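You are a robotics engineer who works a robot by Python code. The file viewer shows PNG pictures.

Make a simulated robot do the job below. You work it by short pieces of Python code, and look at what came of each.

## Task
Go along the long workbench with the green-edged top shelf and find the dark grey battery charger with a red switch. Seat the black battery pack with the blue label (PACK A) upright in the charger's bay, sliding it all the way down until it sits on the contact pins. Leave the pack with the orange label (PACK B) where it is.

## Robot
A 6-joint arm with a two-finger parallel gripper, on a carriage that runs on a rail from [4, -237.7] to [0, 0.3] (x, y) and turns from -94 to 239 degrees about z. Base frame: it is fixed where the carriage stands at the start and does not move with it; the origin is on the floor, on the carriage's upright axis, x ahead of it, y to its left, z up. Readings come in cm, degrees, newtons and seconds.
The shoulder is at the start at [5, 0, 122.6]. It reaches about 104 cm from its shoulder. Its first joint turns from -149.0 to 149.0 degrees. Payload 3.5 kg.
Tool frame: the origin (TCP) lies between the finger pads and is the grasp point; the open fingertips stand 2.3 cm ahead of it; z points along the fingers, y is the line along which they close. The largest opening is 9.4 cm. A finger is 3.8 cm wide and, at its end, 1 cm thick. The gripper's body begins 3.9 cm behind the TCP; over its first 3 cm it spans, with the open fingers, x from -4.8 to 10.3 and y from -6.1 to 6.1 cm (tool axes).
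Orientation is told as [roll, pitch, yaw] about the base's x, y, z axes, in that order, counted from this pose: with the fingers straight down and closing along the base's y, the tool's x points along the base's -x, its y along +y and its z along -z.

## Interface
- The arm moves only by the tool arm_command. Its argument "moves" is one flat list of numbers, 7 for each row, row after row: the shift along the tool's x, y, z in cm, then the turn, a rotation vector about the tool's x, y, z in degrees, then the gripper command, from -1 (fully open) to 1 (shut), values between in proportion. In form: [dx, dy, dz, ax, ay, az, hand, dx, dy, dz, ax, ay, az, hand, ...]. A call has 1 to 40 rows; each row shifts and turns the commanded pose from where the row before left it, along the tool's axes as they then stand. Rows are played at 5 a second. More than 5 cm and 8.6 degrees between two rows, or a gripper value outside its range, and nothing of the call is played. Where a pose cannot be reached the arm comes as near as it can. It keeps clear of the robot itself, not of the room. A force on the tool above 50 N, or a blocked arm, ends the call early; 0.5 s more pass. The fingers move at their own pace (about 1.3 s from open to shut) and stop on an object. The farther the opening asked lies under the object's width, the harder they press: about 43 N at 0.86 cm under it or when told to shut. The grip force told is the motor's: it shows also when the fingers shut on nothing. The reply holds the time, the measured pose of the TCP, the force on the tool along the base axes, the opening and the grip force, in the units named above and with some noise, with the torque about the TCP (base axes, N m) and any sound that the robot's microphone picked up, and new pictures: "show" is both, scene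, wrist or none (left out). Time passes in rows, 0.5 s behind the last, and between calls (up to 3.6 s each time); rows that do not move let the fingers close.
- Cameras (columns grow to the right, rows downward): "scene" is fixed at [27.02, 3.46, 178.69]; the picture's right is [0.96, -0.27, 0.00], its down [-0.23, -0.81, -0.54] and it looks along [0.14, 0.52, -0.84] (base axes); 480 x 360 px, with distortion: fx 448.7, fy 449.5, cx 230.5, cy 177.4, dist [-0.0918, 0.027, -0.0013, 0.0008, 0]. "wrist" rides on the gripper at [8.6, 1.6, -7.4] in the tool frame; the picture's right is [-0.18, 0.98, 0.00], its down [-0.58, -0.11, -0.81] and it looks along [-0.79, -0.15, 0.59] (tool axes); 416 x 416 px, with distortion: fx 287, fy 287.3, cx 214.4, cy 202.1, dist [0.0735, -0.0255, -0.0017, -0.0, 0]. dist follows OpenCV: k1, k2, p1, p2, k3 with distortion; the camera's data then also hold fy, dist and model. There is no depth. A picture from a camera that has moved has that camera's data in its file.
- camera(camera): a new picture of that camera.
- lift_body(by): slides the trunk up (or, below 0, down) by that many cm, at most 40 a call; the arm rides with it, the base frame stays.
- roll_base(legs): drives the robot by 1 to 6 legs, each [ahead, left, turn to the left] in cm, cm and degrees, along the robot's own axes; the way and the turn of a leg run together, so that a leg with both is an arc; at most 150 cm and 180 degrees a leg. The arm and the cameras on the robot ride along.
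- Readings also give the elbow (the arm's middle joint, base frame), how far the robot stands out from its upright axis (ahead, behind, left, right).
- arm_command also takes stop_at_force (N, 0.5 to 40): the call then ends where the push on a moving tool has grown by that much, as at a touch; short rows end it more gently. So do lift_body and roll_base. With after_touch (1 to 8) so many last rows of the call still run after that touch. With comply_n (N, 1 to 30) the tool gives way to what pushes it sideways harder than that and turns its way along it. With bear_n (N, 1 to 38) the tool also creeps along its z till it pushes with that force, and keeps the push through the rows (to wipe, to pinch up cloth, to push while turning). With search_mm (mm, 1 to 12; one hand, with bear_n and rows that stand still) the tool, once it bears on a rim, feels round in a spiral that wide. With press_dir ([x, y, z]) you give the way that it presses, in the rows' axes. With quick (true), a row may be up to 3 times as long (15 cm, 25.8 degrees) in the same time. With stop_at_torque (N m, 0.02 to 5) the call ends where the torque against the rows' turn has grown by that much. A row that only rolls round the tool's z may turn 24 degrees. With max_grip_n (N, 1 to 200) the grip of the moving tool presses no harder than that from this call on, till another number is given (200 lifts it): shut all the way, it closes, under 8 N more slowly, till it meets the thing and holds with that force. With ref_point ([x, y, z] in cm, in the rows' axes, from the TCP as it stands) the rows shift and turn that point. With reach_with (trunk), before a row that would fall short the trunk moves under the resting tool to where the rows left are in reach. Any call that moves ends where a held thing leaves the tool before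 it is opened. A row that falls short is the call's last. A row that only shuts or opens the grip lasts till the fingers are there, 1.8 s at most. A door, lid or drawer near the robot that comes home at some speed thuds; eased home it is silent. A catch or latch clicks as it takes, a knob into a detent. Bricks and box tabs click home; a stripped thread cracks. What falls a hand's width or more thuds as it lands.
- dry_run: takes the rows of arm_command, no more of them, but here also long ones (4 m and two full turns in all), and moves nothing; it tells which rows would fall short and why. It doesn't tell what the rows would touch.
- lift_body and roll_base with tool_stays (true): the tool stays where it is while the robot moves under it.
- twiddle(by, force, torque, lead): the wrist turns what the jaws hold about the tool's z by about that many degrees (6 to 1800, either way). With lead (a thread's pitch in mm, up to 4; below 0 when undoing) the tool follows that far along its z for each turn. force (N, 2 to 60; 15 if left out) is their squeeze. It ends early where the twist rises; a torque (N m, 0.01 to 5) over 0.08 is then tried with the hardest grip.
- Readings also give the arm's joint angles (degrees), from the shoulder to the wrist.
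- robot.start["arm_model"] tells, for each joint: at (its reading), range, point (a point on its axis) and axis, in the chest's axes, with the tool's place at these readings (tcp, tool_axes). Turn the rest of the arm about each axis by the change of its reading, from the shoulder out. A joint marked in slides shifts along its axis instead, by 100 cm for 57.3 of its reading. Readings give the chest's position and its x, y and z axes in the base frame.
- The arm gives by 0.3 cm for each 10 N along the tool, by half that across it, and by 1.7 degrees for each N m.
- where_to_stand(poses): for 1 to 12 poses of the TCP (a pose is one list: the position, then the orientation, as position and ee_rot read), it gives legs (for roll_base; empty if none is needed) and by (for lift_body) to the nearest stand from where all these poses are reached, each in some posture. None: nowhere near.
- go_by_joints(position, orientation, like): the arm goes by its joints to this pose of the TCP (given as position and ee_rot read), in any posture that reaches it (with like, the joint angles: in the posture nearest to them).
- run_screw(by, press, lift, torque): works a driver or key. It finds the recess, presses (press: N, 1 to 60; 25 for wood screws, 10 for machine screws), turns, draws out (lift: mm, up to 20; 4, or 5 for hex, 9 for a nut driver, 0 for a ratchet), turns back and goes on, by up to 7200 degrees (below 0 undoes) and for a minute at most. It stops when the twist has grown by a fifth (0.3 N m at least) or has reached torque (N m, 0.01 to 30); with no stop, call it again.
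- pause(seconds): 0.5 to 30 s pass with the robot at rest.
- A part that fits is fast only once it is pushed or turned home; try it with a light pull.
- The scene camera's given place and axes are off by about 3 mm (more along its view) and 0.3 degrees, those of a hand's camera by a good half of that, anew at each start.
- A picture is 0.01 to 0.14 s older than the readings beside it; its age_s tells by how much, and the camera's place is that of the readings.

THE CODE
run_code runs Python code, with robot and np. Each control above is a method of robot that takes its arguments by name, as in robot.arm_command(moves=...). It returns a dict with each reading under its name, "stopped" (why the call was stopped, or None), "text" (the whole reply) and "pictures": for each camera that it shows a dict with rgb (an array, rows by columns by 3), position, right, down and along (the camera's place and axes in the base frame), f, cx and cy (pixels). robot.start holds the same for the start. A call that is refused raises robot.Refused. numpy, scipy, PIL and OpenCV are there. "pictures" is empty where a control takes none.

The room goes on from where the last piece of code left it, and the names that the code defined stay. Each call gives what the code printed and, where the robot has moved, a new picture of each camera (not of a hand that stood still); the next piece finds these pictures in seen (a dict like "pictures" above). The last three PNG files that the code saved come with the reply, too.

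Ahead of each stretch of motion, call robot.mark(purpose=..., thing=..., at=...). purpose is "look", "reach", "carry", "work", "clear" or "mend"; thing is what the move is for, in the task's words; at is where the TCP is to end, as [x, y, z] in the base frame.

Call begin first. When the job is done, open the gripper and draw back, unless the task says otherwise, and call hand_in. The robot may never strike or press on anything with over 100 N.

Request:
begin()

```text
The code runs in /workdir/runs/start0.
clock: 0.0
position: [65.35, -3.16, 105.45]
ee_rot: [0.0, 0.0, 0.1]
force: [-0.2, -0.7, 0.1]
ft_torque: [0.03, 0.0, -0.02]
grip_width: 9.39
grip_force: 0.1
joint angles: [3.0, 0.0, 5.9, 5.9, 0.0, -90.0, -3.0]
elbow: [55.58, -2.49, 122.76]
trunk travel left (down, up): [-75.1, 21.9]
robot x, y, heading: [-0.01, -0.18, -0.1]
stands out: [70.3, 21.9, 30.3, 258.9]
chest position: [0.19, 0.05, 122.59]
chest axes: [[1.0, 0.0, 0.0], [0.0, 1.0, 0.0], [0.0, 0.0, 1.0]]
at 0 s; pictures: scene, wrist
```

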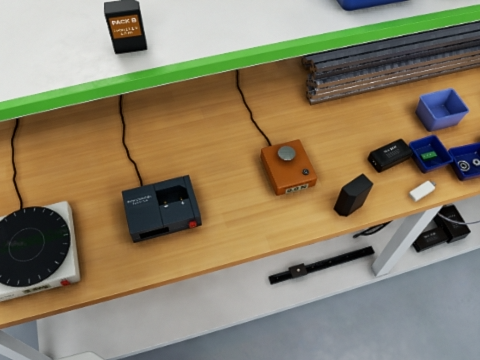

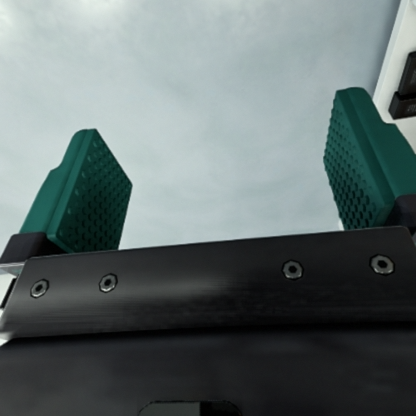

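```python
import json
from PIL import Image
s=robot.start
for k,v in s.items():
    if k!='pictures': print(k, v)
for c,p in s['pictures'].items():
    print(c,{k:v for k,v in p.items() if k!='rgb'})
im=Image.fromarray(s['pictures']['scene']['rgb'])
im.resize((1440,1080),Image.LANCZOS).save('scene0.png')
im.crop((100,150,230,260)).resize((1170,990),Image.BICUBIC).save('charger0.png')
im.crop((310,150,420,230)).resize((1210,880),Image.BICUBIC).save('pack0.png')
```

```text
stopped None
text clock: 0.0
position: [65.35, -3.16, 105.45]
ee_rot: [0.0, 0.0, 0.1]
force: [-0.2, -0.7, 0.1]
ft_torque: [0.03, 0.0, -0.02]
grip_width: 9.39
grip_force: 0.1
joint angles: [3.0, 0.0, 5.9, 5.9, 0.0, -90.0, -3.0]
elbow: [55.58, -2.49, 122.76]
trunk travel left (down, up): [-75.1, 21.9]
robot x, y, heading: [-0.01, -0.18, -0.1]
stands out: [70.3, 21.9, 30.3, 258.9]
chest position: [0.19, 0.05, 122.59]
chest axes: [[1.0, 0.0, 0.0], [0.0, 1.0, 0.0], [0.0, 0.0, 1.0]]
clock 0.0
position [65.35, -3.16, 105.45]
ee_rot [0.0, 0.0, 0.1]
force [-0.2, -0.7, 0.1]
ft_torque [0.03, 0.0, -0.02]
grip_width 9.39
grip_force 0.1
joint angles [3.0, 0.0, 5.9, 5.9, 0.0, -90.0, -3.0]
elbow [55.58, -2.49, 122.76]
trunk travel left (down, up) [-75.1, 21.9]
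robot x, y, heading [-0.01, -0.18, -0.1]
stands out [70.3, 21.9, 30.3, 258.9]
chest position [0.19, 0.05, 122.59]
chest axes [[1.0, 0.0, 0.0], [0.0, 1.0, 0.0], [0.0, 0.0, 1.0]]
arm_model {'at': [3.0, 0.0, 5.89, 5.89, 0.0, -90.0, -3.01], 'range': [[-147.0, 147.0], [0.0, 0.0], [0.0, 14.0], [0.0, 14.0], [-164.0, 164.0], [-115.0, 115.0], [-172.0, 172.0]], 'point': [[5.0, 0.0, -11.0], [5.0, 0.0, 0.0], [43.22, -2.01, 0.0], [55.48, -2.65, 0.0], [55.48, -2.65, 0.0], [65.47, -3.17, 0.0], [65.47, -3.17, -6.5]], 'axis': [[0.0, 0.0, -1.0], [0.0, 0.0, 0.0], [0.9986, -0.0524, 0.0], [0.9986, -0.0524, 0.0], [0.9986, -0.0524, 0.0], [-0.0524, -0.9986, 0.0], [0.0, 0.0, -1.0]], 'slides': [False, False, True, True, False, False, False], 'tcp': [65.47, -3.17, -17.2], 'tool_axes': [[-1.0, 0.0, 0.0], [-0.0001, 1.0, 0.0], [0.0, 0.0, -1.0]]}
scene {'position': array([ 27.02,   3.46, 178.69]), 'right': array([ 0.9634, -0.2682,  0.    ]), 'down': array([-0.226 , -0.812 , -0.5382]), 'along': array([ 0.1443,  0.5185, -0.8428]), 'f': 448.7, 'cx': 230.5, 'cy': 177.4, 'fy': 449.5, 'dist': array([-0.0918,  0.027 , -0.0013,  0.0008,  0.    ]), 'model': 'radial', 'age_s': 0.093}
wrist {'position': array([ 57.03,  -1.62, 112.82]), 'right': array([ 1.831e-01,  9.831e-01, -4.000e-04]), 'down': array([ 0.5819, -0.108 ,  0.806 ]), 'along': array([ 0.7924, -0.1477, -0.5919]), 'f': 287.0, 'cx': 214.4, 'cy': 202.1, 'fy': 287.3, 'dist': array([ 0.0735, -0.0255, -0.0017, -0.    ,  0.    ]), 'model': 'radial', 'age_s': 0.115}
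at 0 s; pictures: scene0.png, charger0.png, pack0.png
```

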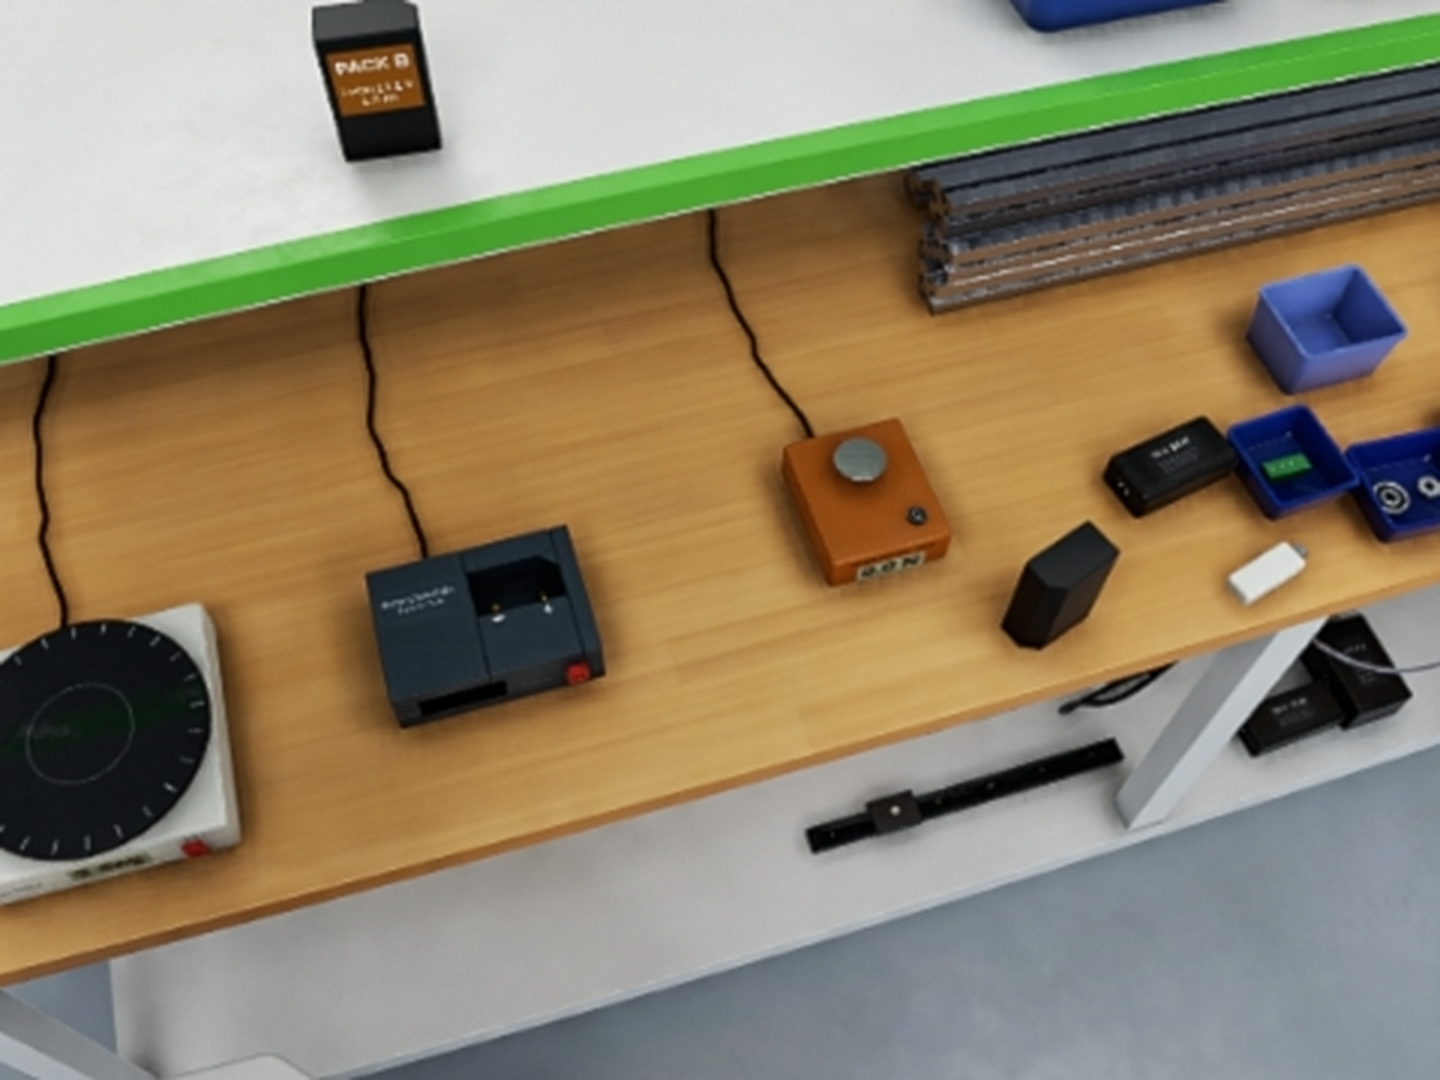

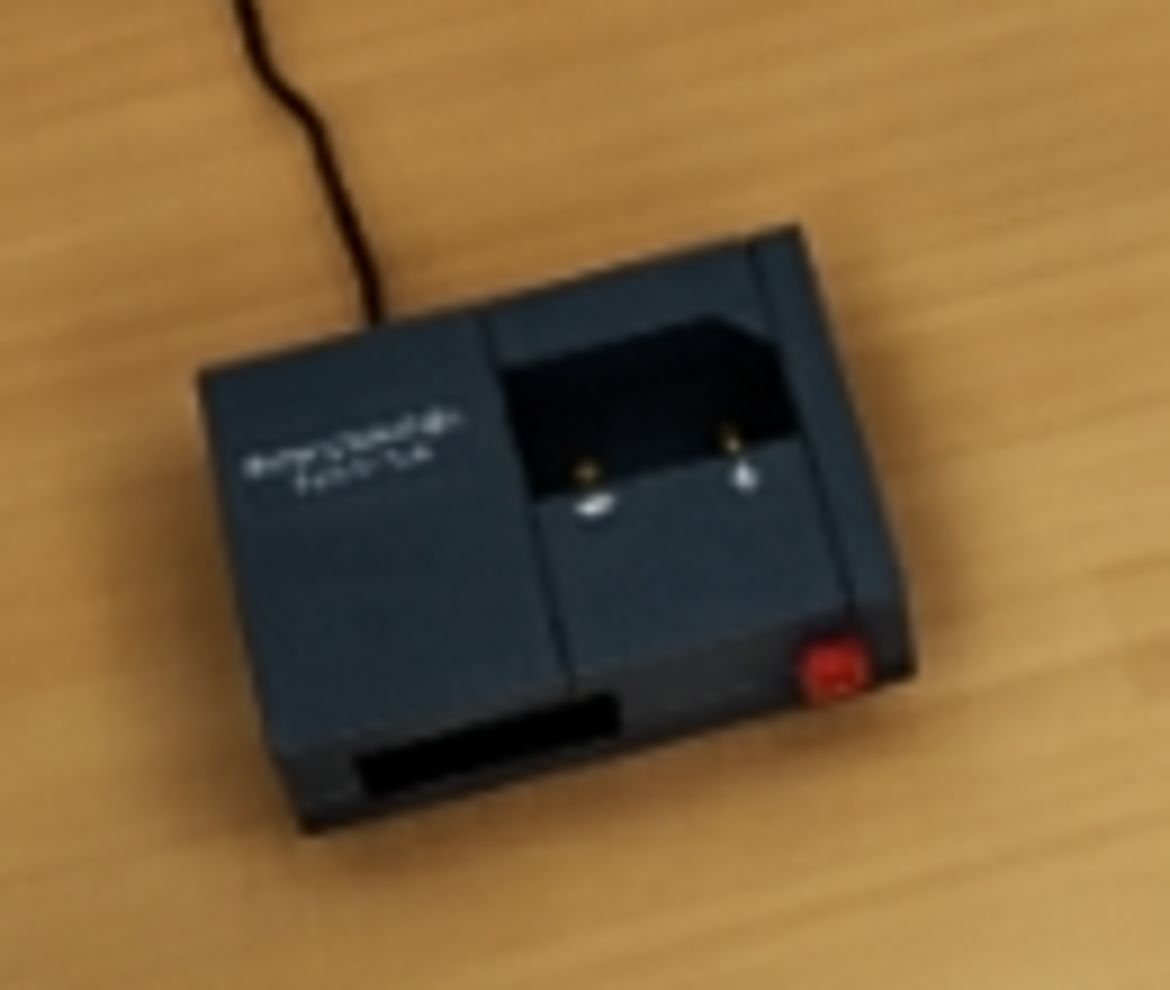

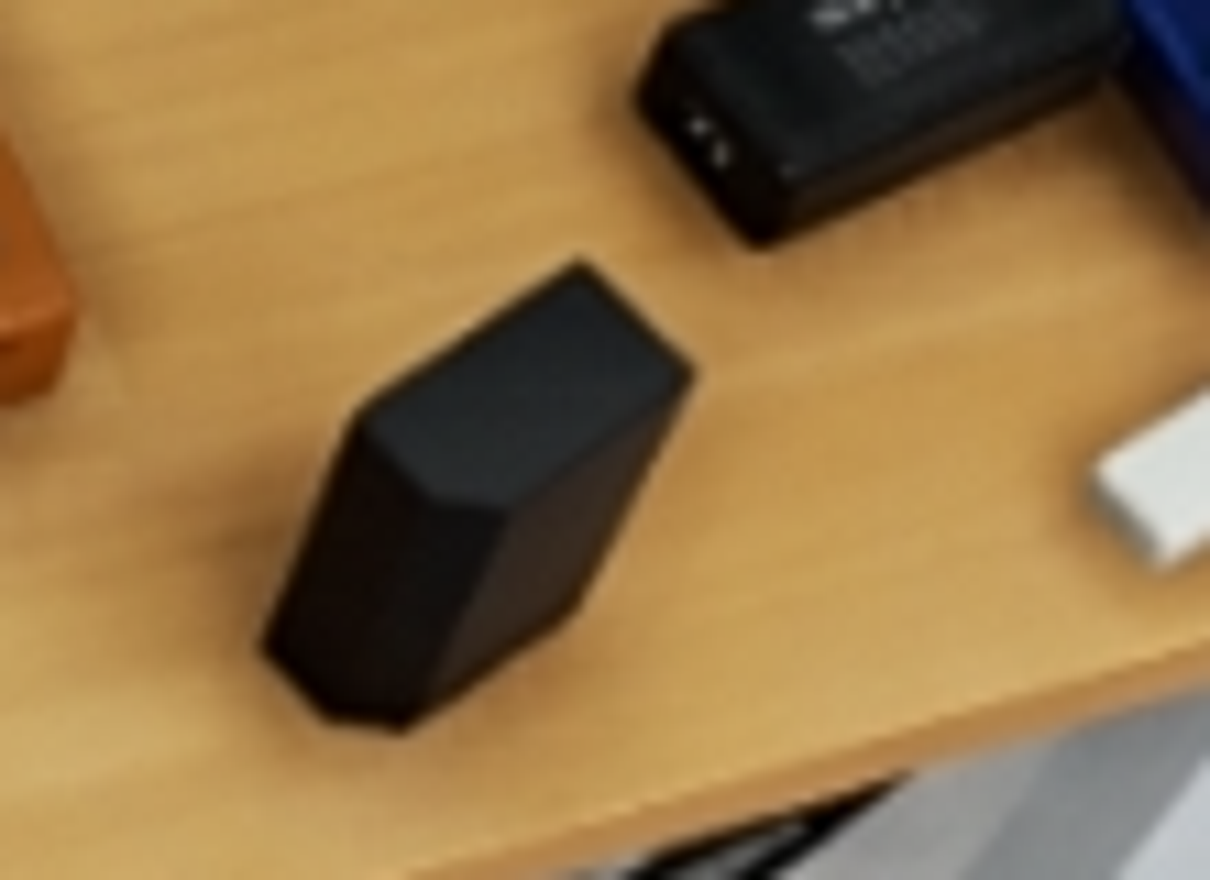

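```python
import cv2
from scipy.spatial.transform import Rotation as Rot
from scipy.optimize import least_squares
np.set_printoptions(precision=2,suppress=True,linewidth=160)
def Kof(p): return np.array([[p['f'],0,p['cx']],[0,p['fy'],p['cy']],[0,0,1.]])
def Rof(p):
    M=np.array([p['right'],p['down'],p['along']],float)
    u,_,vt=np.linalg.svd(M); return u@vt
def ray(p,uv):
    n=cv2.undistortPointsIter(np.array([[uv]],float),Kof(p),np.array(p['dist'],float),None,None,(3,50,1e-9))[0,0]
    d=Rof(p).T@np.array([n[0],n[1],1.]); return d/np.linalg.norm(d)
def onz(p,uv,z):
    d=ray(p,uv); o=np.array(p['position'],float); return o+d*(z-o[2])/d[2]
def proj(p,X):
    X=np.atleast_2d(np.array(X,float)); c=(X-np.array(p['position']))@Rof(p).T
    return cv2.projectPoints(c,np.zeros(3),np.zeros(3),Kof(p),np.array(p['dist'],float))[0][:,0]
def tri(obs):
    A=np.zeros((3,3));b=np.zeros(3)
    for p,uv in obs:
        d=ray(p,uv);M=np.eye(3)-np.outer(d,d);A+=M;b+=M@np.array(p['position'])
    X=np.linalg.solve(A,b); return X,[proj(p,X)[0]-np.array(uv) for p,uv in obs]
def avg(cam,n=8):
    ps=[robot.camera(camera=cam)['pictures'][cam] for _ in range(n)]
    q=dict(ps[0]); q['rgb']=np.mean([p['rgb'].astype(float) for p in ps],0)
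    for k in ('position','right','down','along'): q[k]=np.mean([p[k] for p in ps],0)
    q['spread']=np.std([p['position'] for p in ps],0)
    return q
def crop(p,box,sc,name,gamma=1.0,pts=None,lines=None):
    a=np.clip(np.array(p['rgb'],float)/255,0,1)**gamma*255
    x0,y0,x1,y1=box
    im=cv2.resize(a[y0:y1,x0:x1].astype(np.float32),None,fx=sc,fy=sc,interpolation=cv2.INTER_CUBIC)
    im=np.ascontiguousarray(np.clip(im,0,255).astype(np.uint8))
    f=lambda uv:(int(round((uv[0]-x0+.5)*sc-.5)),int(round((uv[1]-y0+.5)*sc-.5)))
    if pts is not None:
        for uv in pts: cv2.circle(im,f(uv),3,(255,0,0),-1)
    if lines is not None:
        for L in lines:
            for a_,b_ in zip(L[:-1],L[1:]): cv2.line(im,f(a_),f(b_),(0,255,0),1)
    Image.fromarray(im).save(name)
def uncrop(box,sc,xy): return ((xy[0]+.5)/sc-.5+box[0],(xy[1]+.5)/sc-.5+box[1])
S0=avg('scene',12); W0=avg('wrist',6)
print(S0['position'],S0['spread'],W0['position'],W0['spread'])
crop(W0,(336,0,416,160),7,'w0.png',0.6)
crop(S0,(350,180,480,300),8,'s0leg.png',0.6)
crop(S0,(320,160,390,225),15,'s0pack.png',0.55)
for z in (75,85,95):
    print(z,'edge',onz(S0,(10,321),z),onz(S0,(440,201),z),'packfoot',onz(S0,(345,216),z),'charger',onz(S0,(134,241.5),z),onz(S0,(201,224),z))
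```

```text
[ 27.02   3.46 178.69] [0. 0. 0.] [ 57.03  -1.62 112.82] [0. 0. 0.]
75 edge [-15.61  42.71  75.  ] [97.25 44.76 75.  ] packfoot [70.4  47.69 75.  ] charger [16.11 55.29 75.  ] [33.64 55.59 75.  ]
85 edge [-11.5   38.93  85.  ] [90.48 40.77 85.  ] packfoot [66.22 43.42 85.  ] charger [17.16 50.29 85.  ] [33.   50.56 85.  ]
95 edge [-7.38 35.14 95.  ] [83.71 36.79 95.  ] packfoot [62.04 39.16 95.  ] charger [18.21 45.29 95.  ] [32.36 45.53 95.  ]
at 0 s; pictures: w0.png, s0leg.png, s0pack.png
```

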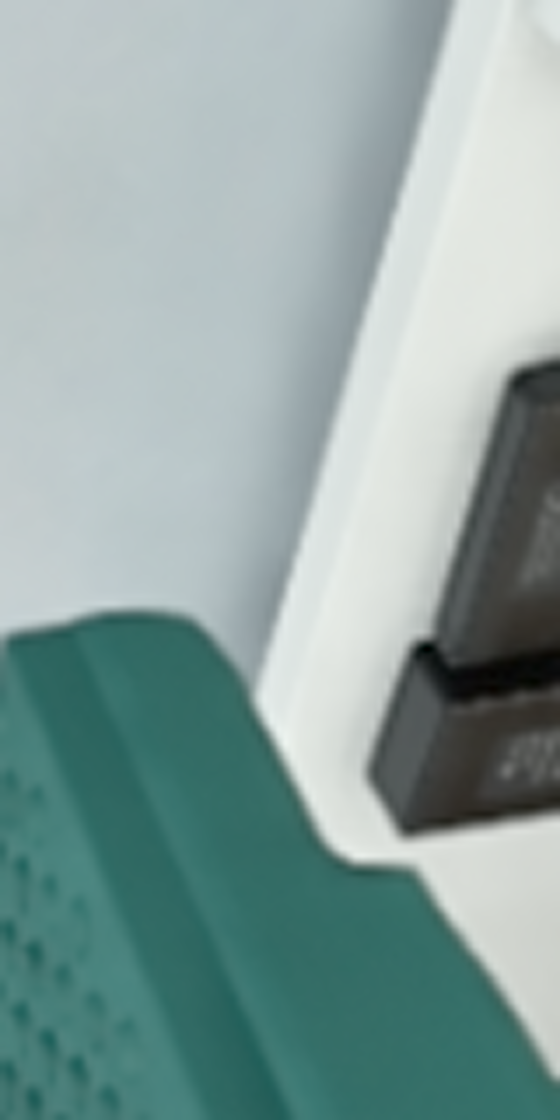

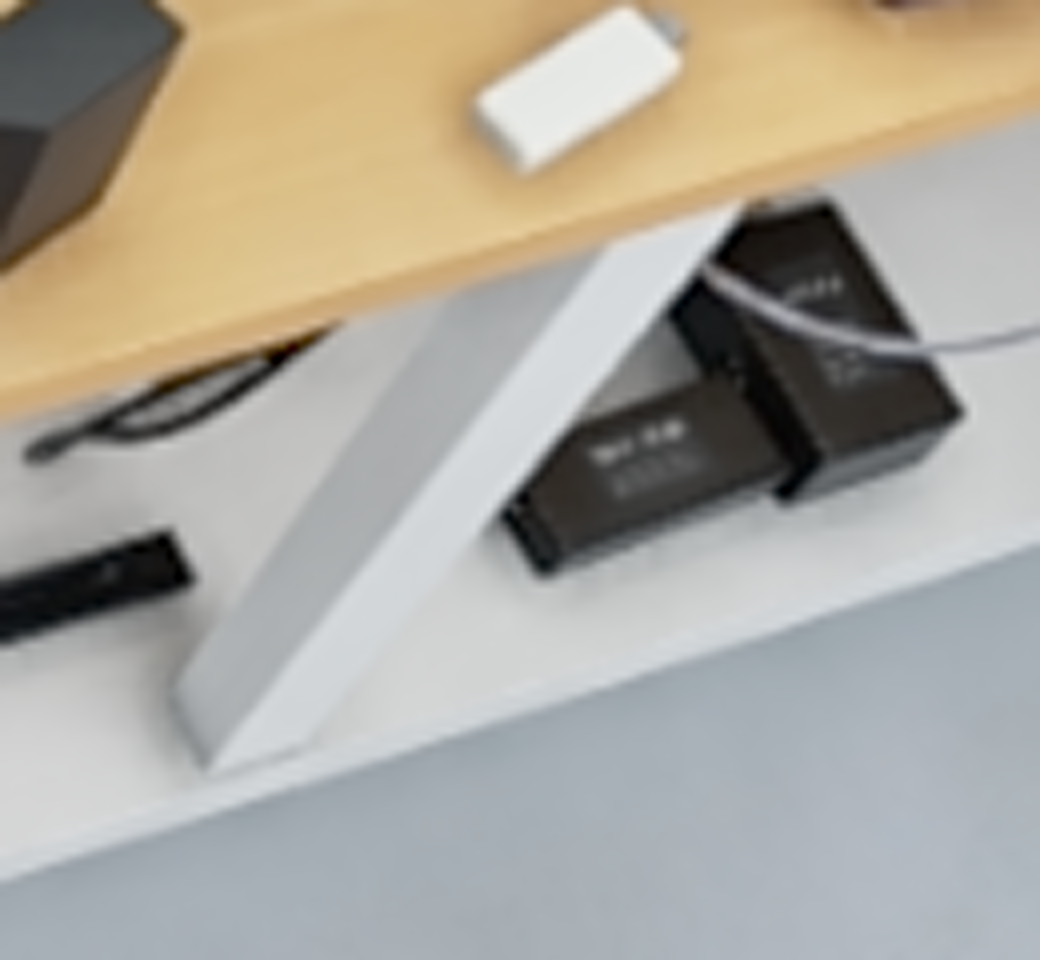

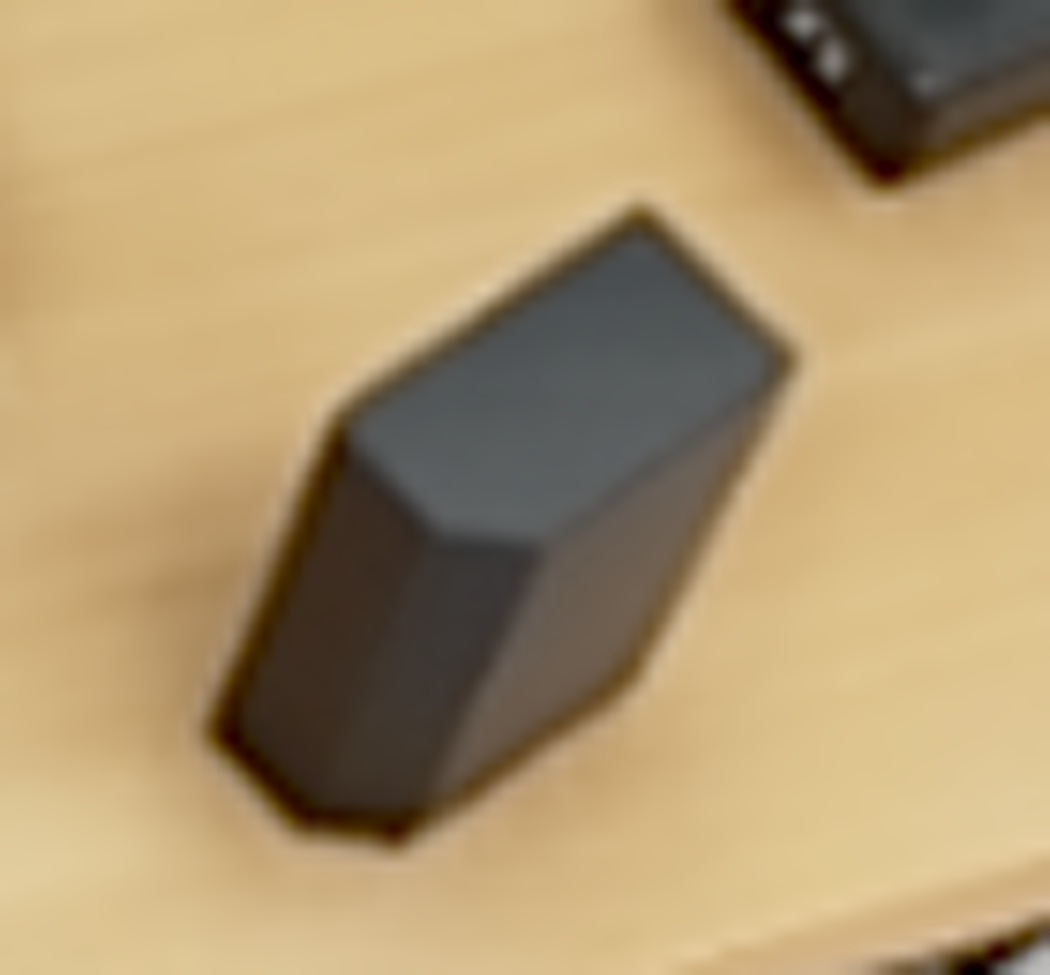

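```python
bs=(350,180,480,300); bw=(336,0,416,160)
for a,b in [((962,410),(405,835)),((922,462),(369,772)),((820,462),(452,700))]:
    print(tri([(S0,uncrop(bs,8,a)),(W0,uncrop(bw,7,b))]))
X,_=tri([(S0,uncrop(bs,8,(922,462))),(W0,uncrop(bw,7,(369,772)))])
zl=X[2]
for a in [(212,770),(172,700),(305,745),(0,865),(1030,530)]: print(onz(S0,uncrop(bs,8,a),zl))
bp=(320,160,390,225)
top=[(338,415),(640,205),(798,358),(540,545),(432,535)]
bot=[(207,735),None,(635,685),(402,848),(300,830)]
for zb in (75,85,95):
    def res(v):
        h=v[0];r=[]
        for t,b in zip(top,bot):
            if b is None: continue
            r+=list((onz(S0,uncrop(bp,15,t),zb+h)-onz(S0,uncrop(bp,15,b),zb))[:2])
        return r
    o=least_squares(res,[9.]);h=o.x[0]
    P=np.array([onz(S0,uncrop(bp,15,t),zb+h) for t in top])
    print(zb,h,np.round(o.fun,2),'\n',P,np.linalg.norm(P[1]-P[0]),np.linalg.norm(P[2]-P[1]),np.degrees(np.arctan2(*(P[1]-P[0])[1::-1])))
for z in (115,125,135): print(z,onz(S0,(0,102),z),onz(S0,(479,4),z))
```

```text
(array([135.28,  49.15,  26.08]), [array([0.4 , 0.03]), array([ 0.27, -0.38])])
(array([134.71,  48.6 ,  21.75]), [array([-0.04, -0.  ]), array([-0.03,  0.04])])
(array([126.76,  48.53,  26.65]), [array([0.57, 0.01]), array([ 0.37, -0.61])])
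[94.02 44.21 21.75]
[93.67 47.87 21.75]
[98.74 44.09 21.75]
[82.75 42.79 21.75]
[138.04  43.85  21.75]
75 10.623399249316073 [ 0.12  0.08  0.15  0.18 -0.13 -0.05 -0.16 -0.22] 
 [[68.41 50.68 85.62]
 [74.92 53.09 85.62]
 [76.2  49.63 85.62]
 [70.61 47.52 85.62]
 [68.99 48.17 85.62]] 6.93936141978479 3.6887665483402667 20.334643586621223
85 9.598864633068954 [ 0.11  0.08  0.13  0.17 -0.12 -0.05 -0.14 -0.2 ] 
 [[64.42 46.12 94.6 ]
 [70.3  48.3  94.6 ]
 [71.45 45.17 94.6 ]
 [66.4  43.27 94.6 ]
 [64.94 43.86 94.6 ]] 6.2701202773530245 3.33301705070826 20.334643586621176
95 8.574330046292562 [ 0.09  0.07  0.12  0.15 -0.1  -0.04 -0.13 -0.18] 
 [[ 60.43  41.57 103.57]
 [ 65.68  43.52 103.57]
 [ 66.71  40.72 103.57]
 [ 62.2   39.02 103.57]
 [ 60.89  39.55 103.57]] 5.600879132723813 2.9772675519081777 20.33464358662125
115 [ -0.59  71.32 115.  ] [106.98  73.37 115.  ]
125 [  3.75  60.67 125.  ] [ 94.42  62.39 125.  ]
135 [  8.08  50.01 135.  ] [ 81.87  51.42 135.  ]
at 0 s; pictures: none, as the robot has not moved
```

```python
rs=[robot.camera(camera='wrist') for _ in range(8)]
print(rs[0].keys()); print(rs[0]['text'])
for r in rs: print(r.get('position'),r.get('ee_rot'),r.get('force'),r['pictures']['wrist']['position'])
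R0=np.diag([-1.,1,-1])
def Rt(rpy): return Rot.from_euler('xyz',rpy,degrees=True).as_matrix()@R0
def mkrows(p0,R_0,poses,grips):
    rows=[];p=np.array(p0,float);R=R_0
    for (q,Q),g in zip(poses,grips):
        rows+=list(R.T@(np.array(q)-p))+list(Rot.from_matrix(R.T@Q).as_rotvec(degrees=True))+[float(g)]
        p=np.array(q,float);R=Q
    return [float(v) for v in rows]
def ease(n,a=0.25):
    t=(np.arange(n)+.5)/n; v=np.minimum(1,np.minimum(t,1-t)/a); v=0.5-0.5*np.cos(np.pi*v)+0.08
    return np.cumsum(v)/v.sum()
def bez(P,s):
    P=[np.array(p,float) for p in P]
    while len(P)>1: P=[(1-s)*a+s*b for a,b in zip(P[:-1],P[1:])]
    return P[0]
p0=np.array([65.55,-3.17,105.42])
poses=[(bez([p0,(60,22,109),(59,44,109)],s),Rt([0,0,-5*s])) for s in ease(16)]
rows=mkrows(p0,Rt([0,0,0]),poses,[-1]*16)
print(np.array(rows).reshape(-1,7))
print(robot.dry_run(moves=rows)['text'])
more=[((68,45.7,100),Rt([0,0,20])),((68,45.7,90),Rt([0,0,20])),((68,45.7,105),Rt([0,0,20])),((48,50,105),Rt([0,0,100])),((28,56,105),Rt([0,0,180])),((28,56,92),Rt([0,0,180]))]
print(robot.dry_run(moves=mkrows(p0,Rt([0,0,0]),poses+more,[-1]*22))['text'])
```

```text
dict_keys(['stopped', 'text', 'taken', 'pictures'])
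taken
None None None [ 57.03  -1.62 112.82]
None None None [ 57.03  -1.62 112.82]
None None None [ 57.03  -1.62 112.82]
None None None [ 57.03  -1.62 112.82]
None None None [ 57.03  -1.62 112.82]
None None None [ 57.03  -1.62 112.82]
None None None [ 57.03  -1.62 112.82]
None None None [ 57.03  -1.62 112.82]
[[ 0.1   0.45 -0.06  0.    0.    0.04 -1.  ]
 [ 0.32  1.47 -0.2   0.    0.    0.15 -1.  ]
 [ 0.62  2.9  -0.39  0.    0.    0.29 -1.  ]
 [ 0.81  3.88 -0.49  0.    0.    0.39 -1.  ]
 [ 0.8   3.97 -0.46  0.    0.    0.41 -1.  ]
 [ 0.77  3.92 -0.41  0.    0.    0.41 -1.  ]
 [ 0.74  3.88 -0.36  0.    0.    0.41 -1.  ]
 [ 0.7   3.83 -0.31  0.    0.    0.41 -1.  ]
 [ 0.67  3.79 -0.27  0.    0.    0.41 -1.  ]
 [ 0.63  3.75 -0.22  0.    0.    0.41 -1.  ]
 [ 0.6   3.7  -0.17  0.    0.    0.41 -1.  ]
 [ 0.56  3.66 -0.13  0.    0.    0.41 -1.  ]
 [ 0.51  3.49 -0.08  0.    0.    0.39 -1.  ]
 [ 0.35  2.56 -0.03  0.    0.    0.29 -1.  ]
 [ 0.17  1.28 -0.    0.    0.    0.15 -1.  ]
 [ 0.05  0.39 -0.    0.    0.    0.04 -1.  ]]
would fall short: row 2, 3, 4, 5, 6, 7, 8, 10, 12, 14 (row 2: the arm can't take that pose from this posture; short by 0.8 cm and 0.0 degrees; no clear posture reaches the last pose from here; with reach_with the robot looks for a place from which the rows are in reach)
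would fall short: row 2, 3, 4, 5, 6, 7, 8, 9, 10, 11, 12, 13, 14, 15, 16, 17, 18, 19, 20, 21, 22 (row 2: the arm can't take that pose from this posture; short by 0.8 cm and 0.0 degrees; no clear posture reaches the last pose from here; with reach_with the robot looks for a place from which the rows are in reach)
at 0 s; pictures: scene, wrist
```

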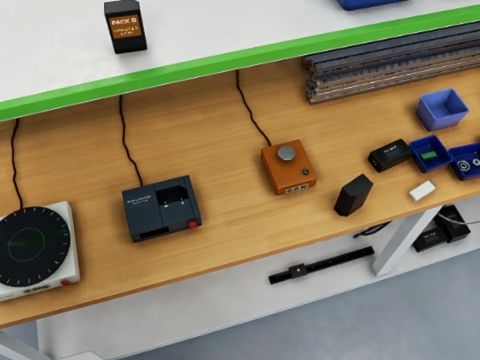

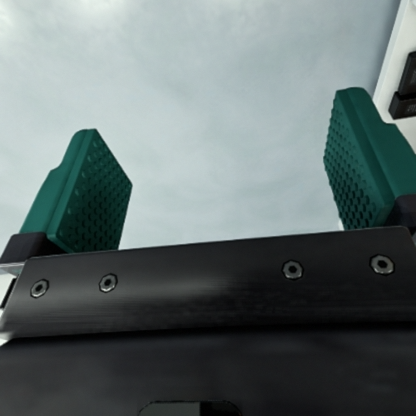

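```python
def dr(rows): 
    r=robot.dry_run(moves=[float(v) for v in rows]); return r['text']
for name,rows in [('up1',[0,0,-1,0,0,0,-1]),('up3',[0,0,-3,0,0,0,-1]),('down1',[0,0,1,0,0,0,-1]),('down3',[0,0,3,0,0,0,-1]),('down10',[0,0,1,0,0,0,-1]*10),('up10',[0,0,-1,0,0,0,-1]*10),('down20',[0,0,20,0,0,0,-1]),('y',[0,4,0,0,0,0,-1]*11),('x',[-4,0,0,0,0,0,-1]*8),('yaw',[0,0,0,0,0,-8,-1]*24),('pitch',[0,0,0,0,5,0,-1]*6)]:
    print(name,dr(rows))
print(robot.where_to_stand(poses=[[68,45.7,100,0,0,20],[68,45.7,90,0,0,20]]))
print(robot.where_to_stand(poses=[[68,45.7,100,0,0,20]]))
print(robot.where_to_stand(poses=[[28,56,100,0,0,180]]))
```

```text
up1 would fall short: row 1 (row 1: the arm can't take that pose from this posture; short by 1.0 cm and 0.0 degrees; no clear posture reaches the last pose from here; with reach_with the robot looks for a place from which the rows are in reach)
up3 would fall short: row 1 (row 1: the arm can't take that pose from this posture; short by 3.1 cm and 0.0 degrees; no clear posture reaches the last pose from here; with reach_with the robot looks for a place from which the rows are in reach)
down1 would fall short: row 1 (row 1: the arm can't take that pose from this posture; short by 1.0 cm and 0.0 degrees; no clear posture reaches the last pose from here; with reach_with the robot looks for a place from which the rows are in reach)
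down3 would fall short: row 1 (row 1: the arm can't take that pose from this posture; short by 2.9 cm and 0.0 degrees; no clear posture reaches the last pose from here; with reach_with the robot looks for a place from which the rows are in reach)
down10 would fall short: row 1, 2, 3, 4, 5, 6, 7, 8, 9, 10 (row 1: the arm can't take that pose from this posture; short by 1.0 cm and 0.0 degrees; the last pose is in reach with the trunk moved by -10.0 cm; with reach_with the robot looks for a place from which the rows are in reach)
up10 would fall short: row 1, 2, 3, 4, 5, 6, 7, 8, 9, 10 (row 1: the arm can't take that pose from this posture; short by 1.0 cm and 0.0 degrees; the last pose is in reach with the trunk moved by 10.0 cm; with reach_with the robot looks for a place from which the rows are in reach)
down20 would fall short: row 1 (row 1: the arm can't take that pose from this posture; short by 19.9 cm and 0.0 degrees; the last pose is in reach with the trunk moved by -20.0 cm; with reach_with the robot looks for a place from which the rows are in reach)
y every row is in reach
x would fall short: row 7, 8 (row 7: joint 2, 3 at its end (1 is at the shoulder); short by 1.1 cm and 0.0 degrees; no clear posture reaches the last pose from here; with reach_with the robot looks for a place from which the rows are in reach)
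yaw would fall short: row 22, 23, 24 (row 22: joint 6 at its end (1 is at the shoulder); short by 0.1 cm and 6.0 degrees; another posture of the arm reaches the last pose; with reach_with the robot looks for a place from which the rows are in reach)
pitch would fall short: row 3 (row 3: the arm can't take that pose from this posture; short by 0.3 cm and 5.0 degrees; no clear posture reaches the last pose from here; it does with the tool turned by [0.0, -30.0, 0.0] degrees about the base axes; with reach_with the robot looks for a place from which the rows are in reach)
{'stopped': None, 'text': 'legs: None\nby: None', 'legs': None, 'by': None, 'pictures': {}}
{'stopped': None, 'text': 'legs: None\nby: None', 'legs': None, 'by': None, 'pictures': {}}
{'stopped': None, 'text': 'legs: None\nby: None', 'legs': None, 'by': None, 'pictures': {}}
at 0 s; pictures: scene, wrist
```

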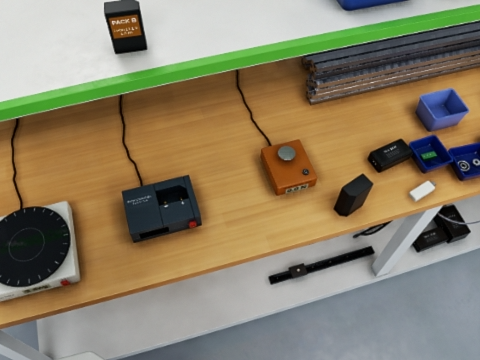

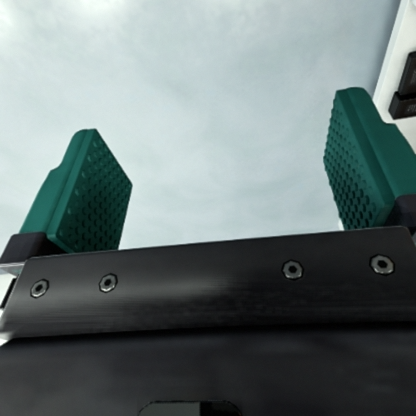

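```python
cmd={'p':np.array([65.55,-3.17,105.42]),'yaw':0.0}
def level_rows(ctrl,yaw1,n,g0,g1=None,a=0.25):
    p0=cmd['p'];y0=cmd['yaw']
    P=[p0]+[np.array([c[0],c[1],p0[2]]) for c in ctrl]
    ss=ease(n,a)
    poses=[(bez(P,s),Rt([0,0,y0+(yaw1-y0)*s])) for s in ss]
    gs=[g0 if g1 is None else g0+(g1-g0)*s for s in ss]
    return mkrows(p0,Rt([0,0,y0]),poses,np.clip(gs,-1,1)),P[-1]
rows,pe=level_rows([(61,20),(56,43)],-8,17,-1)
t=dr(rows);print(t)
if 'every row' in t:
    robot.mark(purpose='reach',thing='black battery pack with the blue label (PACK A)',at=[56,43,105.4])
    r=robot.arm_command(moves=rows); print(r['text'])
    cmd['p']=pe;cmd['yaw']=-8
    W1=avg('wrist',8); S1=avg('scene',4)
    print({k:v for k,v in W1.items() if k!='rgb'})
    crop(W1,(0,0,416,416),2.5,'w1.png',0.7)
```

```text
every row is in reach
clock: 3.9
position: [56.08, 43.04, 105.33]
ee_rot: [-0.1, -0.1, -8.2]
force: [0.3, -0.4, -0.3]
ft_torque: [-0.02, 0.01, 0.02]
grip_width: 9.39
grip_force: 0.0
joint angles: [-40.1, 0.0, 7.7, 7.7, -0.1, -90.1, 48.3]
elbow: [48.38, 36.47, 122.43]
joints allow a turn about the tool's z of: [120.0, -220.0]
trunk travel left (down, up): [-75.1, 21.9]
robot x, y, heading: [-0.01, -0.18, -0.1]
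stands out: [61.2, 21.9, 49.3, 258.9]
chest position: [0.19, 0.05, 122.59]
chest axes: [[1.0, 0.0, 0.0], [0.0, 1.0, 0.0], [0.0, 0.0, 1.0]]
{'position': array([ 47.76,  45.87, 112.74]), 'right': array([ 0.32,  0.95, -0.  ]), 'down': array([ 0.56, -0.19,  0.81]), 'along': array([ 0.76, -0.26, -0.59]), 'f': 287.0, 'cx': 214.4, 'cy': 202.1, 'fy': 287.3, 'dist': array([ 0.07, -0.03, -0.  , -0.  ,  0.  ]), 'model': 'radial', 'age_s': 0.119, 'spread': array([0., 0., 0.])}
at 4 s; pictures: scene, wrist, w1.png
```

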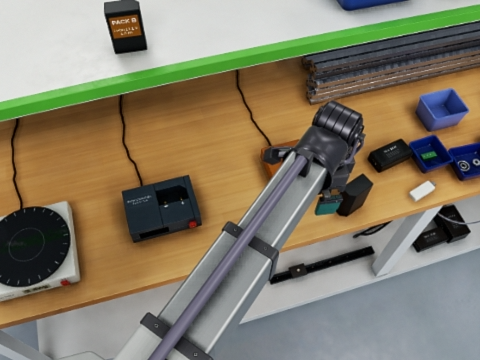

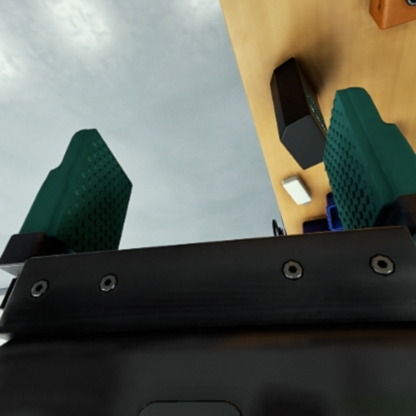

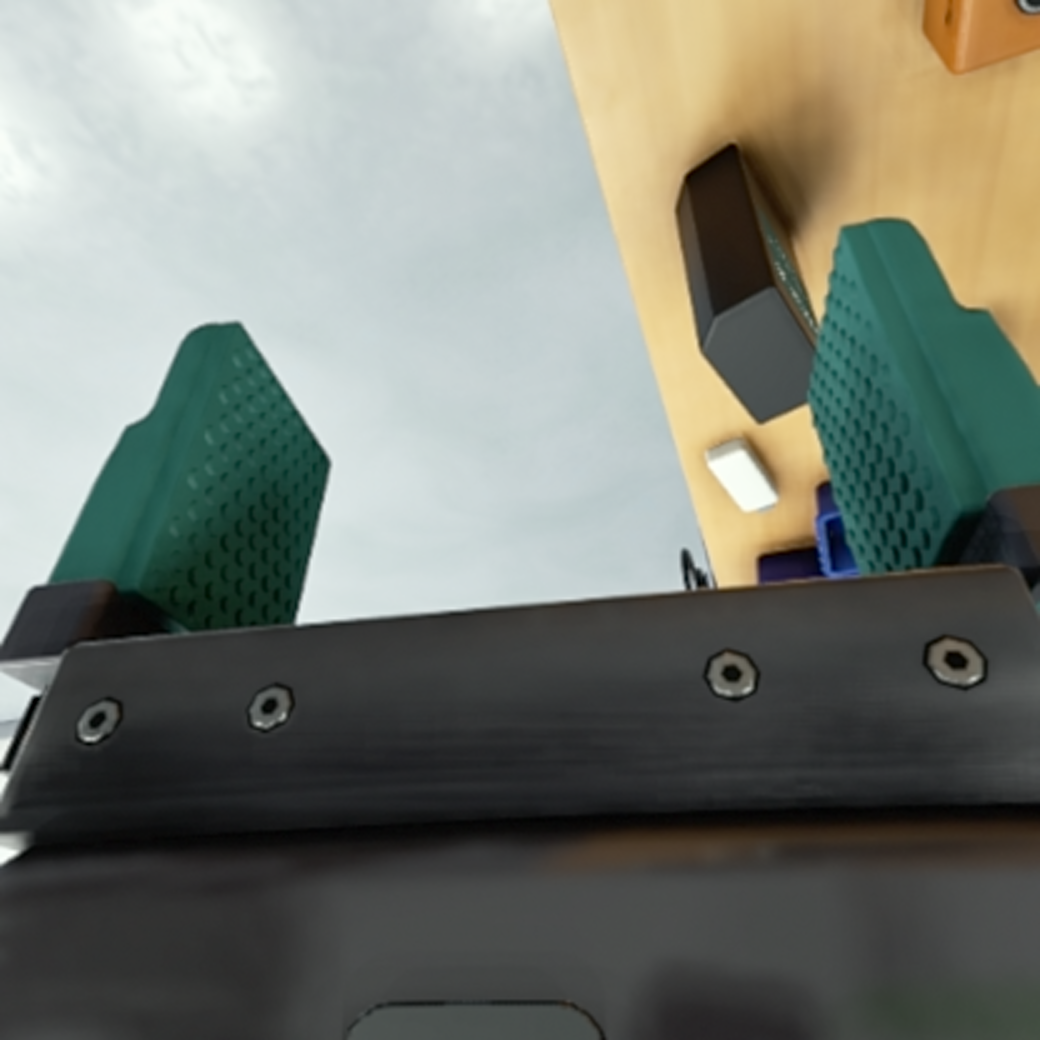

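```python
bw1=(255,45,345,180)
crop(W1,bw1,8,'w1pack.png',0.6)
print(W1['position'],Rof(W1))
```

```text
[ 47.76  45.87 112.74] [[ 0.32  0.95 -0.  ]
 [ 0.56 -0.19  0.81]
 [ 0.76 -0.26 -0.59]]
at 4 s; pictures: w1pack.png
```

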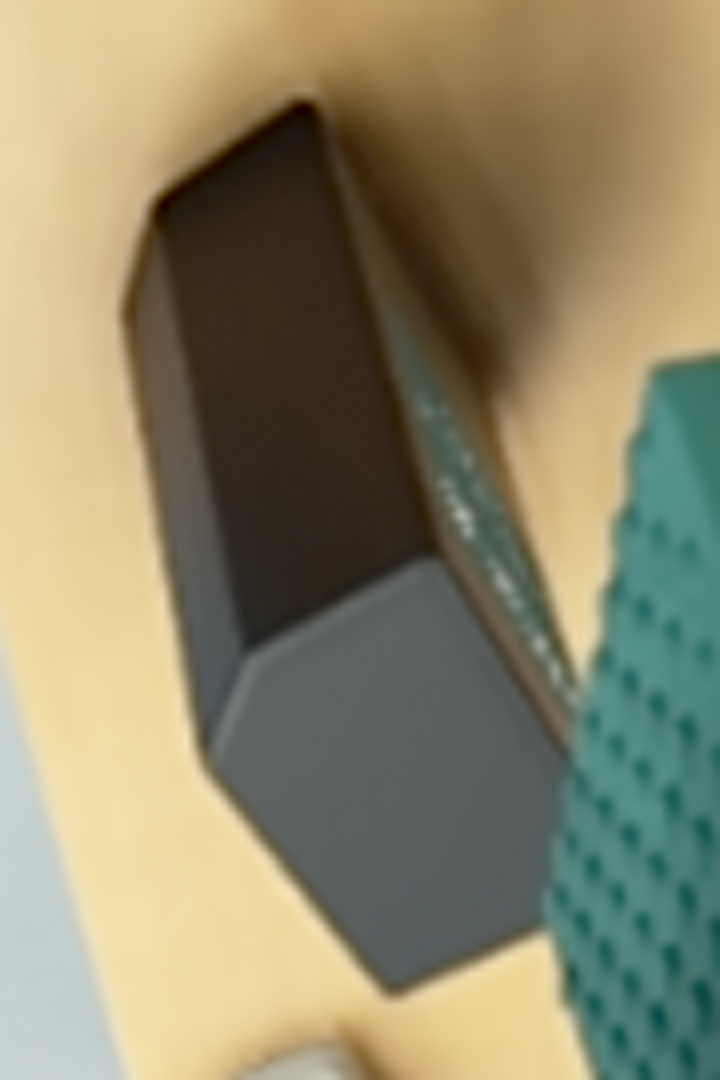

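```python
# pack frame: origin bottom centre, +u toward the cut end, +v toward the back (cut) face, label on -v
def prism(w,t,c): return np.array([[w/2,-t/2],[-w/2,-t/2],[-w/2,t/2],[w/2-c,t/2],[w/2,t/2-c]])
def place(P2,x,y,a,z):
    c,s=np.cos(np.radians(a)),np.sin(np.radians(a))
    return np.c_[P2@np.array([[c,s],[-s,c]])+[x,y],np.full(len(P2),z)]
wt=[(436,553),None,(393,1000),(203,768),(248,655)]
wb=[(315,92),None,None,(123,315),(153,200)]
obs=[]
for i in range(5):
    if top[i]: obs.append((S0,i,1,uncrop(bp,15,top[i])))
    if bot[i]: obs.append((S0,i,0,uncrop(bp,15,bot[i])))
    if wt[i]: obs.append((W1,i,1,uncrop(bw1,8,wt[i])))
    if wb[i]: obs.append((W1,i,0,uncrop(bw1,8,wb[i])))
for i in range(5):
    if wt[i]: print('top',i,tri([(S0,uncrop(bp,15,top[i])),(W1,uncrop(bw1,8,wt[i]))]))
    if wb[i]: print('bot',i,tri([(S0,uncrop(bp,15,bot[i])),(W1,uncrop(bw1,8,wb[i]))]))
def res(v):
    x,y,a,z,h,w,t,c=v
    return np.concatenate([proj(p,place(prism(w,t,c),x,y,a,z+h*k)[i])[0]-uv for p,i,k,uv in obs])
o=least_squares(res,[68,45.7,200,85,9.6,6.2,3.3,1.1]);print(o.x,o.fun)
pk=o.x.copy()
bc=(115,165,210,250)
crop(S0,bc,12,'s0ch.png',0.5)
crop(S0,(148,176,198,216),24,'s0bay.png',0.45)
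```

```text
top 0 (array([66.59, 48.58, 90.01]), [array([ 0.27, -0.59]), array([-1.24, -1.06])])
bot 0 (array([66.8 , 48.77, 79.32]), [array([ 0.61, -0.68]), array([-1.11, -1.78])])
top 2 (array([73.82, 47.44, 90.35]), [array([ 0.19, -0.69]), array([-1.27, -0.83])])
top 3 (array([68.64, 45.53, 90.25]), [array([ 0.45, -0.93]), array([-1.74, -1.54])])
bot 3 (array([68.88, 45.62, 79.94]), [array([ 0.59, -0.7 ]), array([-1.1 , -1.57])])
top 4 (array([67.25, 46.29, 89.98]), [array([ 0.51, -1.  ]), array([-1.94, -1.8 ])])
bot 4 (array([67.32, 46.36, 79.91]), [array([ 0.45, -0.49]), array([-0.78, -1.25])])
[ 70.27  48.07 199.76  80.02  10.14   6.6    3.62   1.22] [ 0.14 -1.17  0.4  -1.42 -0.11 -0.55 -1.43 -0.33  0.29 -0.93  0.53 -0.56  0.68 -1.18 -1.08 -1.21  1.23 -1.51  0.76 -1.06 -0.11 -0.44 -0.59 -0.95  0.96 -1.91
  0.66 -0.87 -0.4   0.05 -0.31 -0.45]
at 4 s; pictures: s0ch.png, s0bay.png
```

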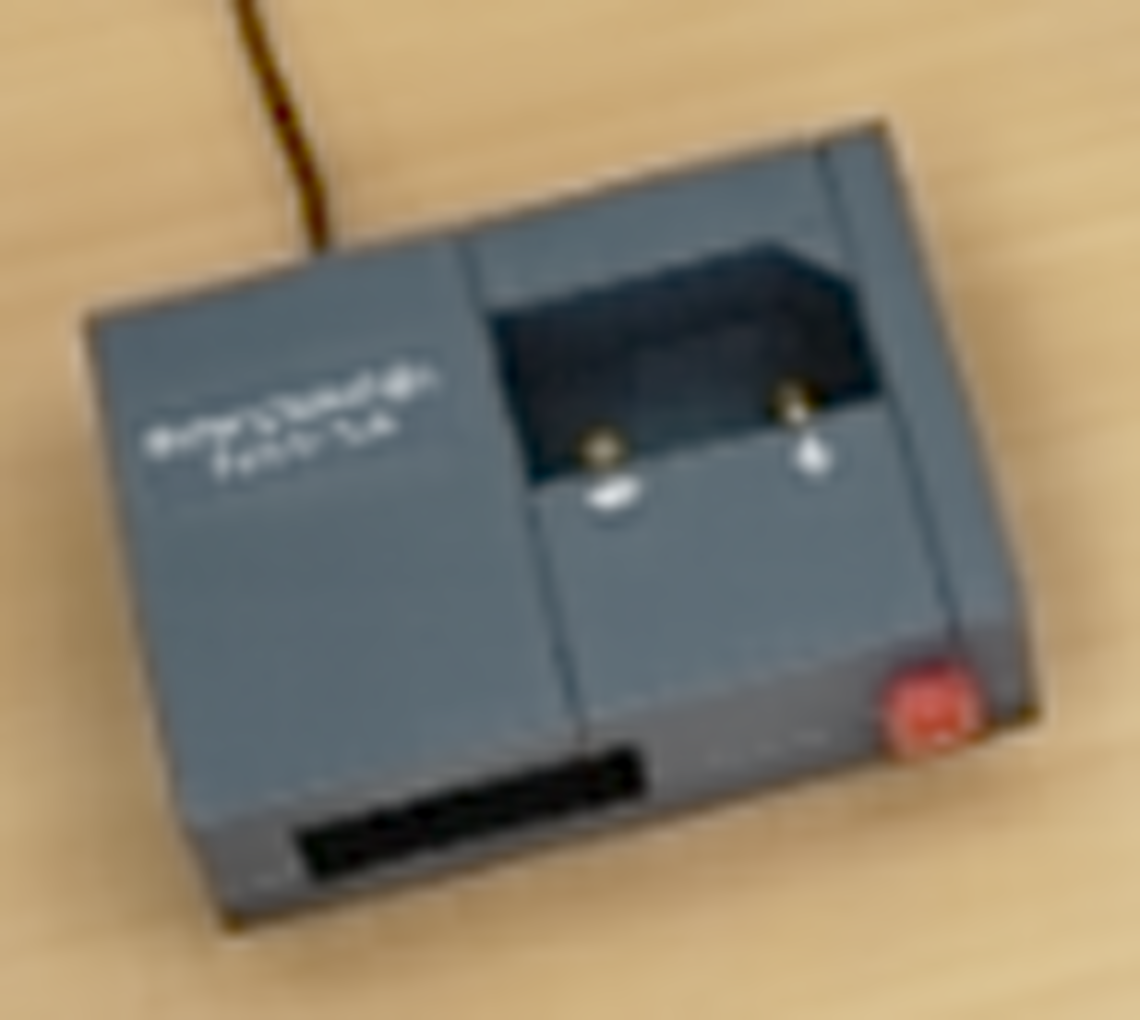

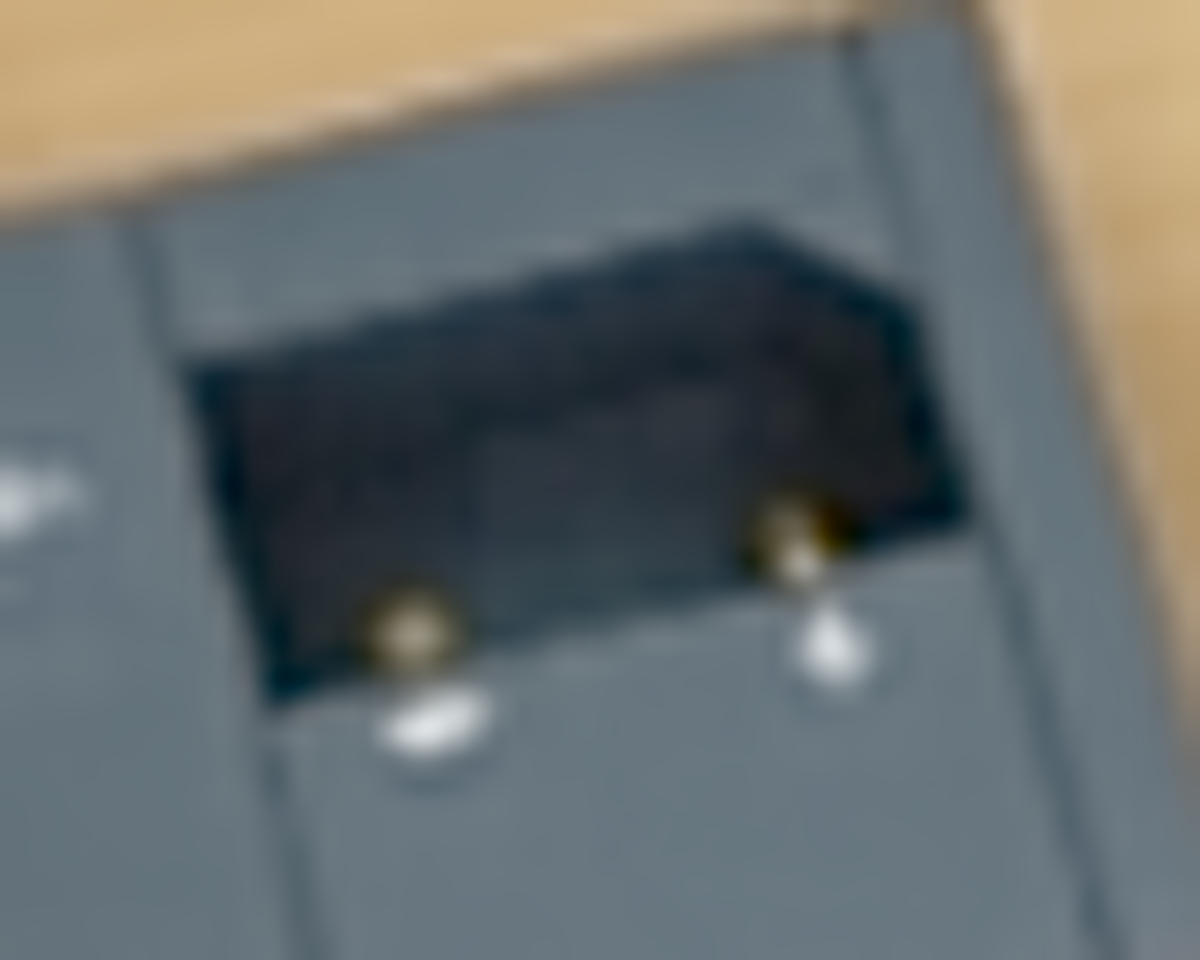

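```python
zb=80.0
cb=[(225,935),(1040,718)]; ct=[(190,830),(1020,612)]
def res(v): return np.concatenate([(onz(S0,uncrop(bc,12,t),zb+v[0])-onz(S0,uncrop(bc,12,b),zb))[:2] for t,b in zip(ct,cb)])
o=least_squares(res,[4.]);print(o.x,o.fun);zc=zb+o.x[0]
C=np.array([onz(S0,uncrop(bc,12,t),zc) for t in [(190,830),(1020,612),(885,118),(83,318)]]);print(C)
bb=(148,176,198,216)
B=np.array([onz(S0,uncrop(bb,24,t),zc) for t in [(980,530),(268,710),(178,362),(750,218),(915,300)]]);print(B)
for a,b in [(C[0],C[1]),(C[3],C[2]),(B[1],B[0]),(B[2],B[3]),(B[1],B[2]),(C[0],C[3]),(C[1],C[2])]: print(np.linalg.norm(b-a),np.degrees(np.arctan2(*(b-a)[1::-1])))
print('bay centre',(B[0]+B[2])/2)
for z in (81,82,83): print(z,onz(S0,uncrop(bb,24,(412,635)),z),onz(S0,uncrop(bb,24,(797,545)),z))
# shelf from PACK B
for z in (112,114,116,118): print(z,np.linalg.norm(onz(S0,(115,53),z)-onz(S0,(146.7,49.3),z)),onz(S0,(130,75),z))
rows,pe=level_rows([(70.2,48.0)],19.8,9,-1);print(dr(rows))
```

```text
[4.68] [ 0.2   0.04 -0.13  0.02]
[[16.63 52.63 84.68]
 [33.21 52.98 84.68]
 [33.2  64.99 84.68]
 [16.28 64.64 84.68]]
[[31.74 58.45 84.68]
 [24.41 58.33 84.68]
 [24.27 62.56 84.68]
 [30.27 62.69 84.68]
 [31.69 61.27 84.68]]
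16.58922708206589 1.2172464386780986
16.918785963268398 1.1647172907881602
7.334414072227781 0.9592154157061519
6.000850928580451 1.175293175325359
4.237564648795081 91.8238784069107
12.02154538085735 91.65874250561282
12.008014697596861 90.08671867670903
bay centre [28.01 60.51 84.68]
81 [25.93 60.95 81.  ] [30.03 60.94 81.  ]
82 [25.94 60.36 82.  ] [30.   60.35 82.  ]
83 [25.95 59.77 83.  ] [29.97 59.76 83.  ]
112 6.917345474537561 [ 25.02  74.46 112.  ]
114 6.709897717016566 [ 25.08  72.33 114.  ]
116 6.502449959495572 [ 25.14  70.2  116.  ]
118 6.295002201974577 [ 25.2   68.07 118.  ]
every row is in reach
at 4 s; pictures: scene, wrist
```

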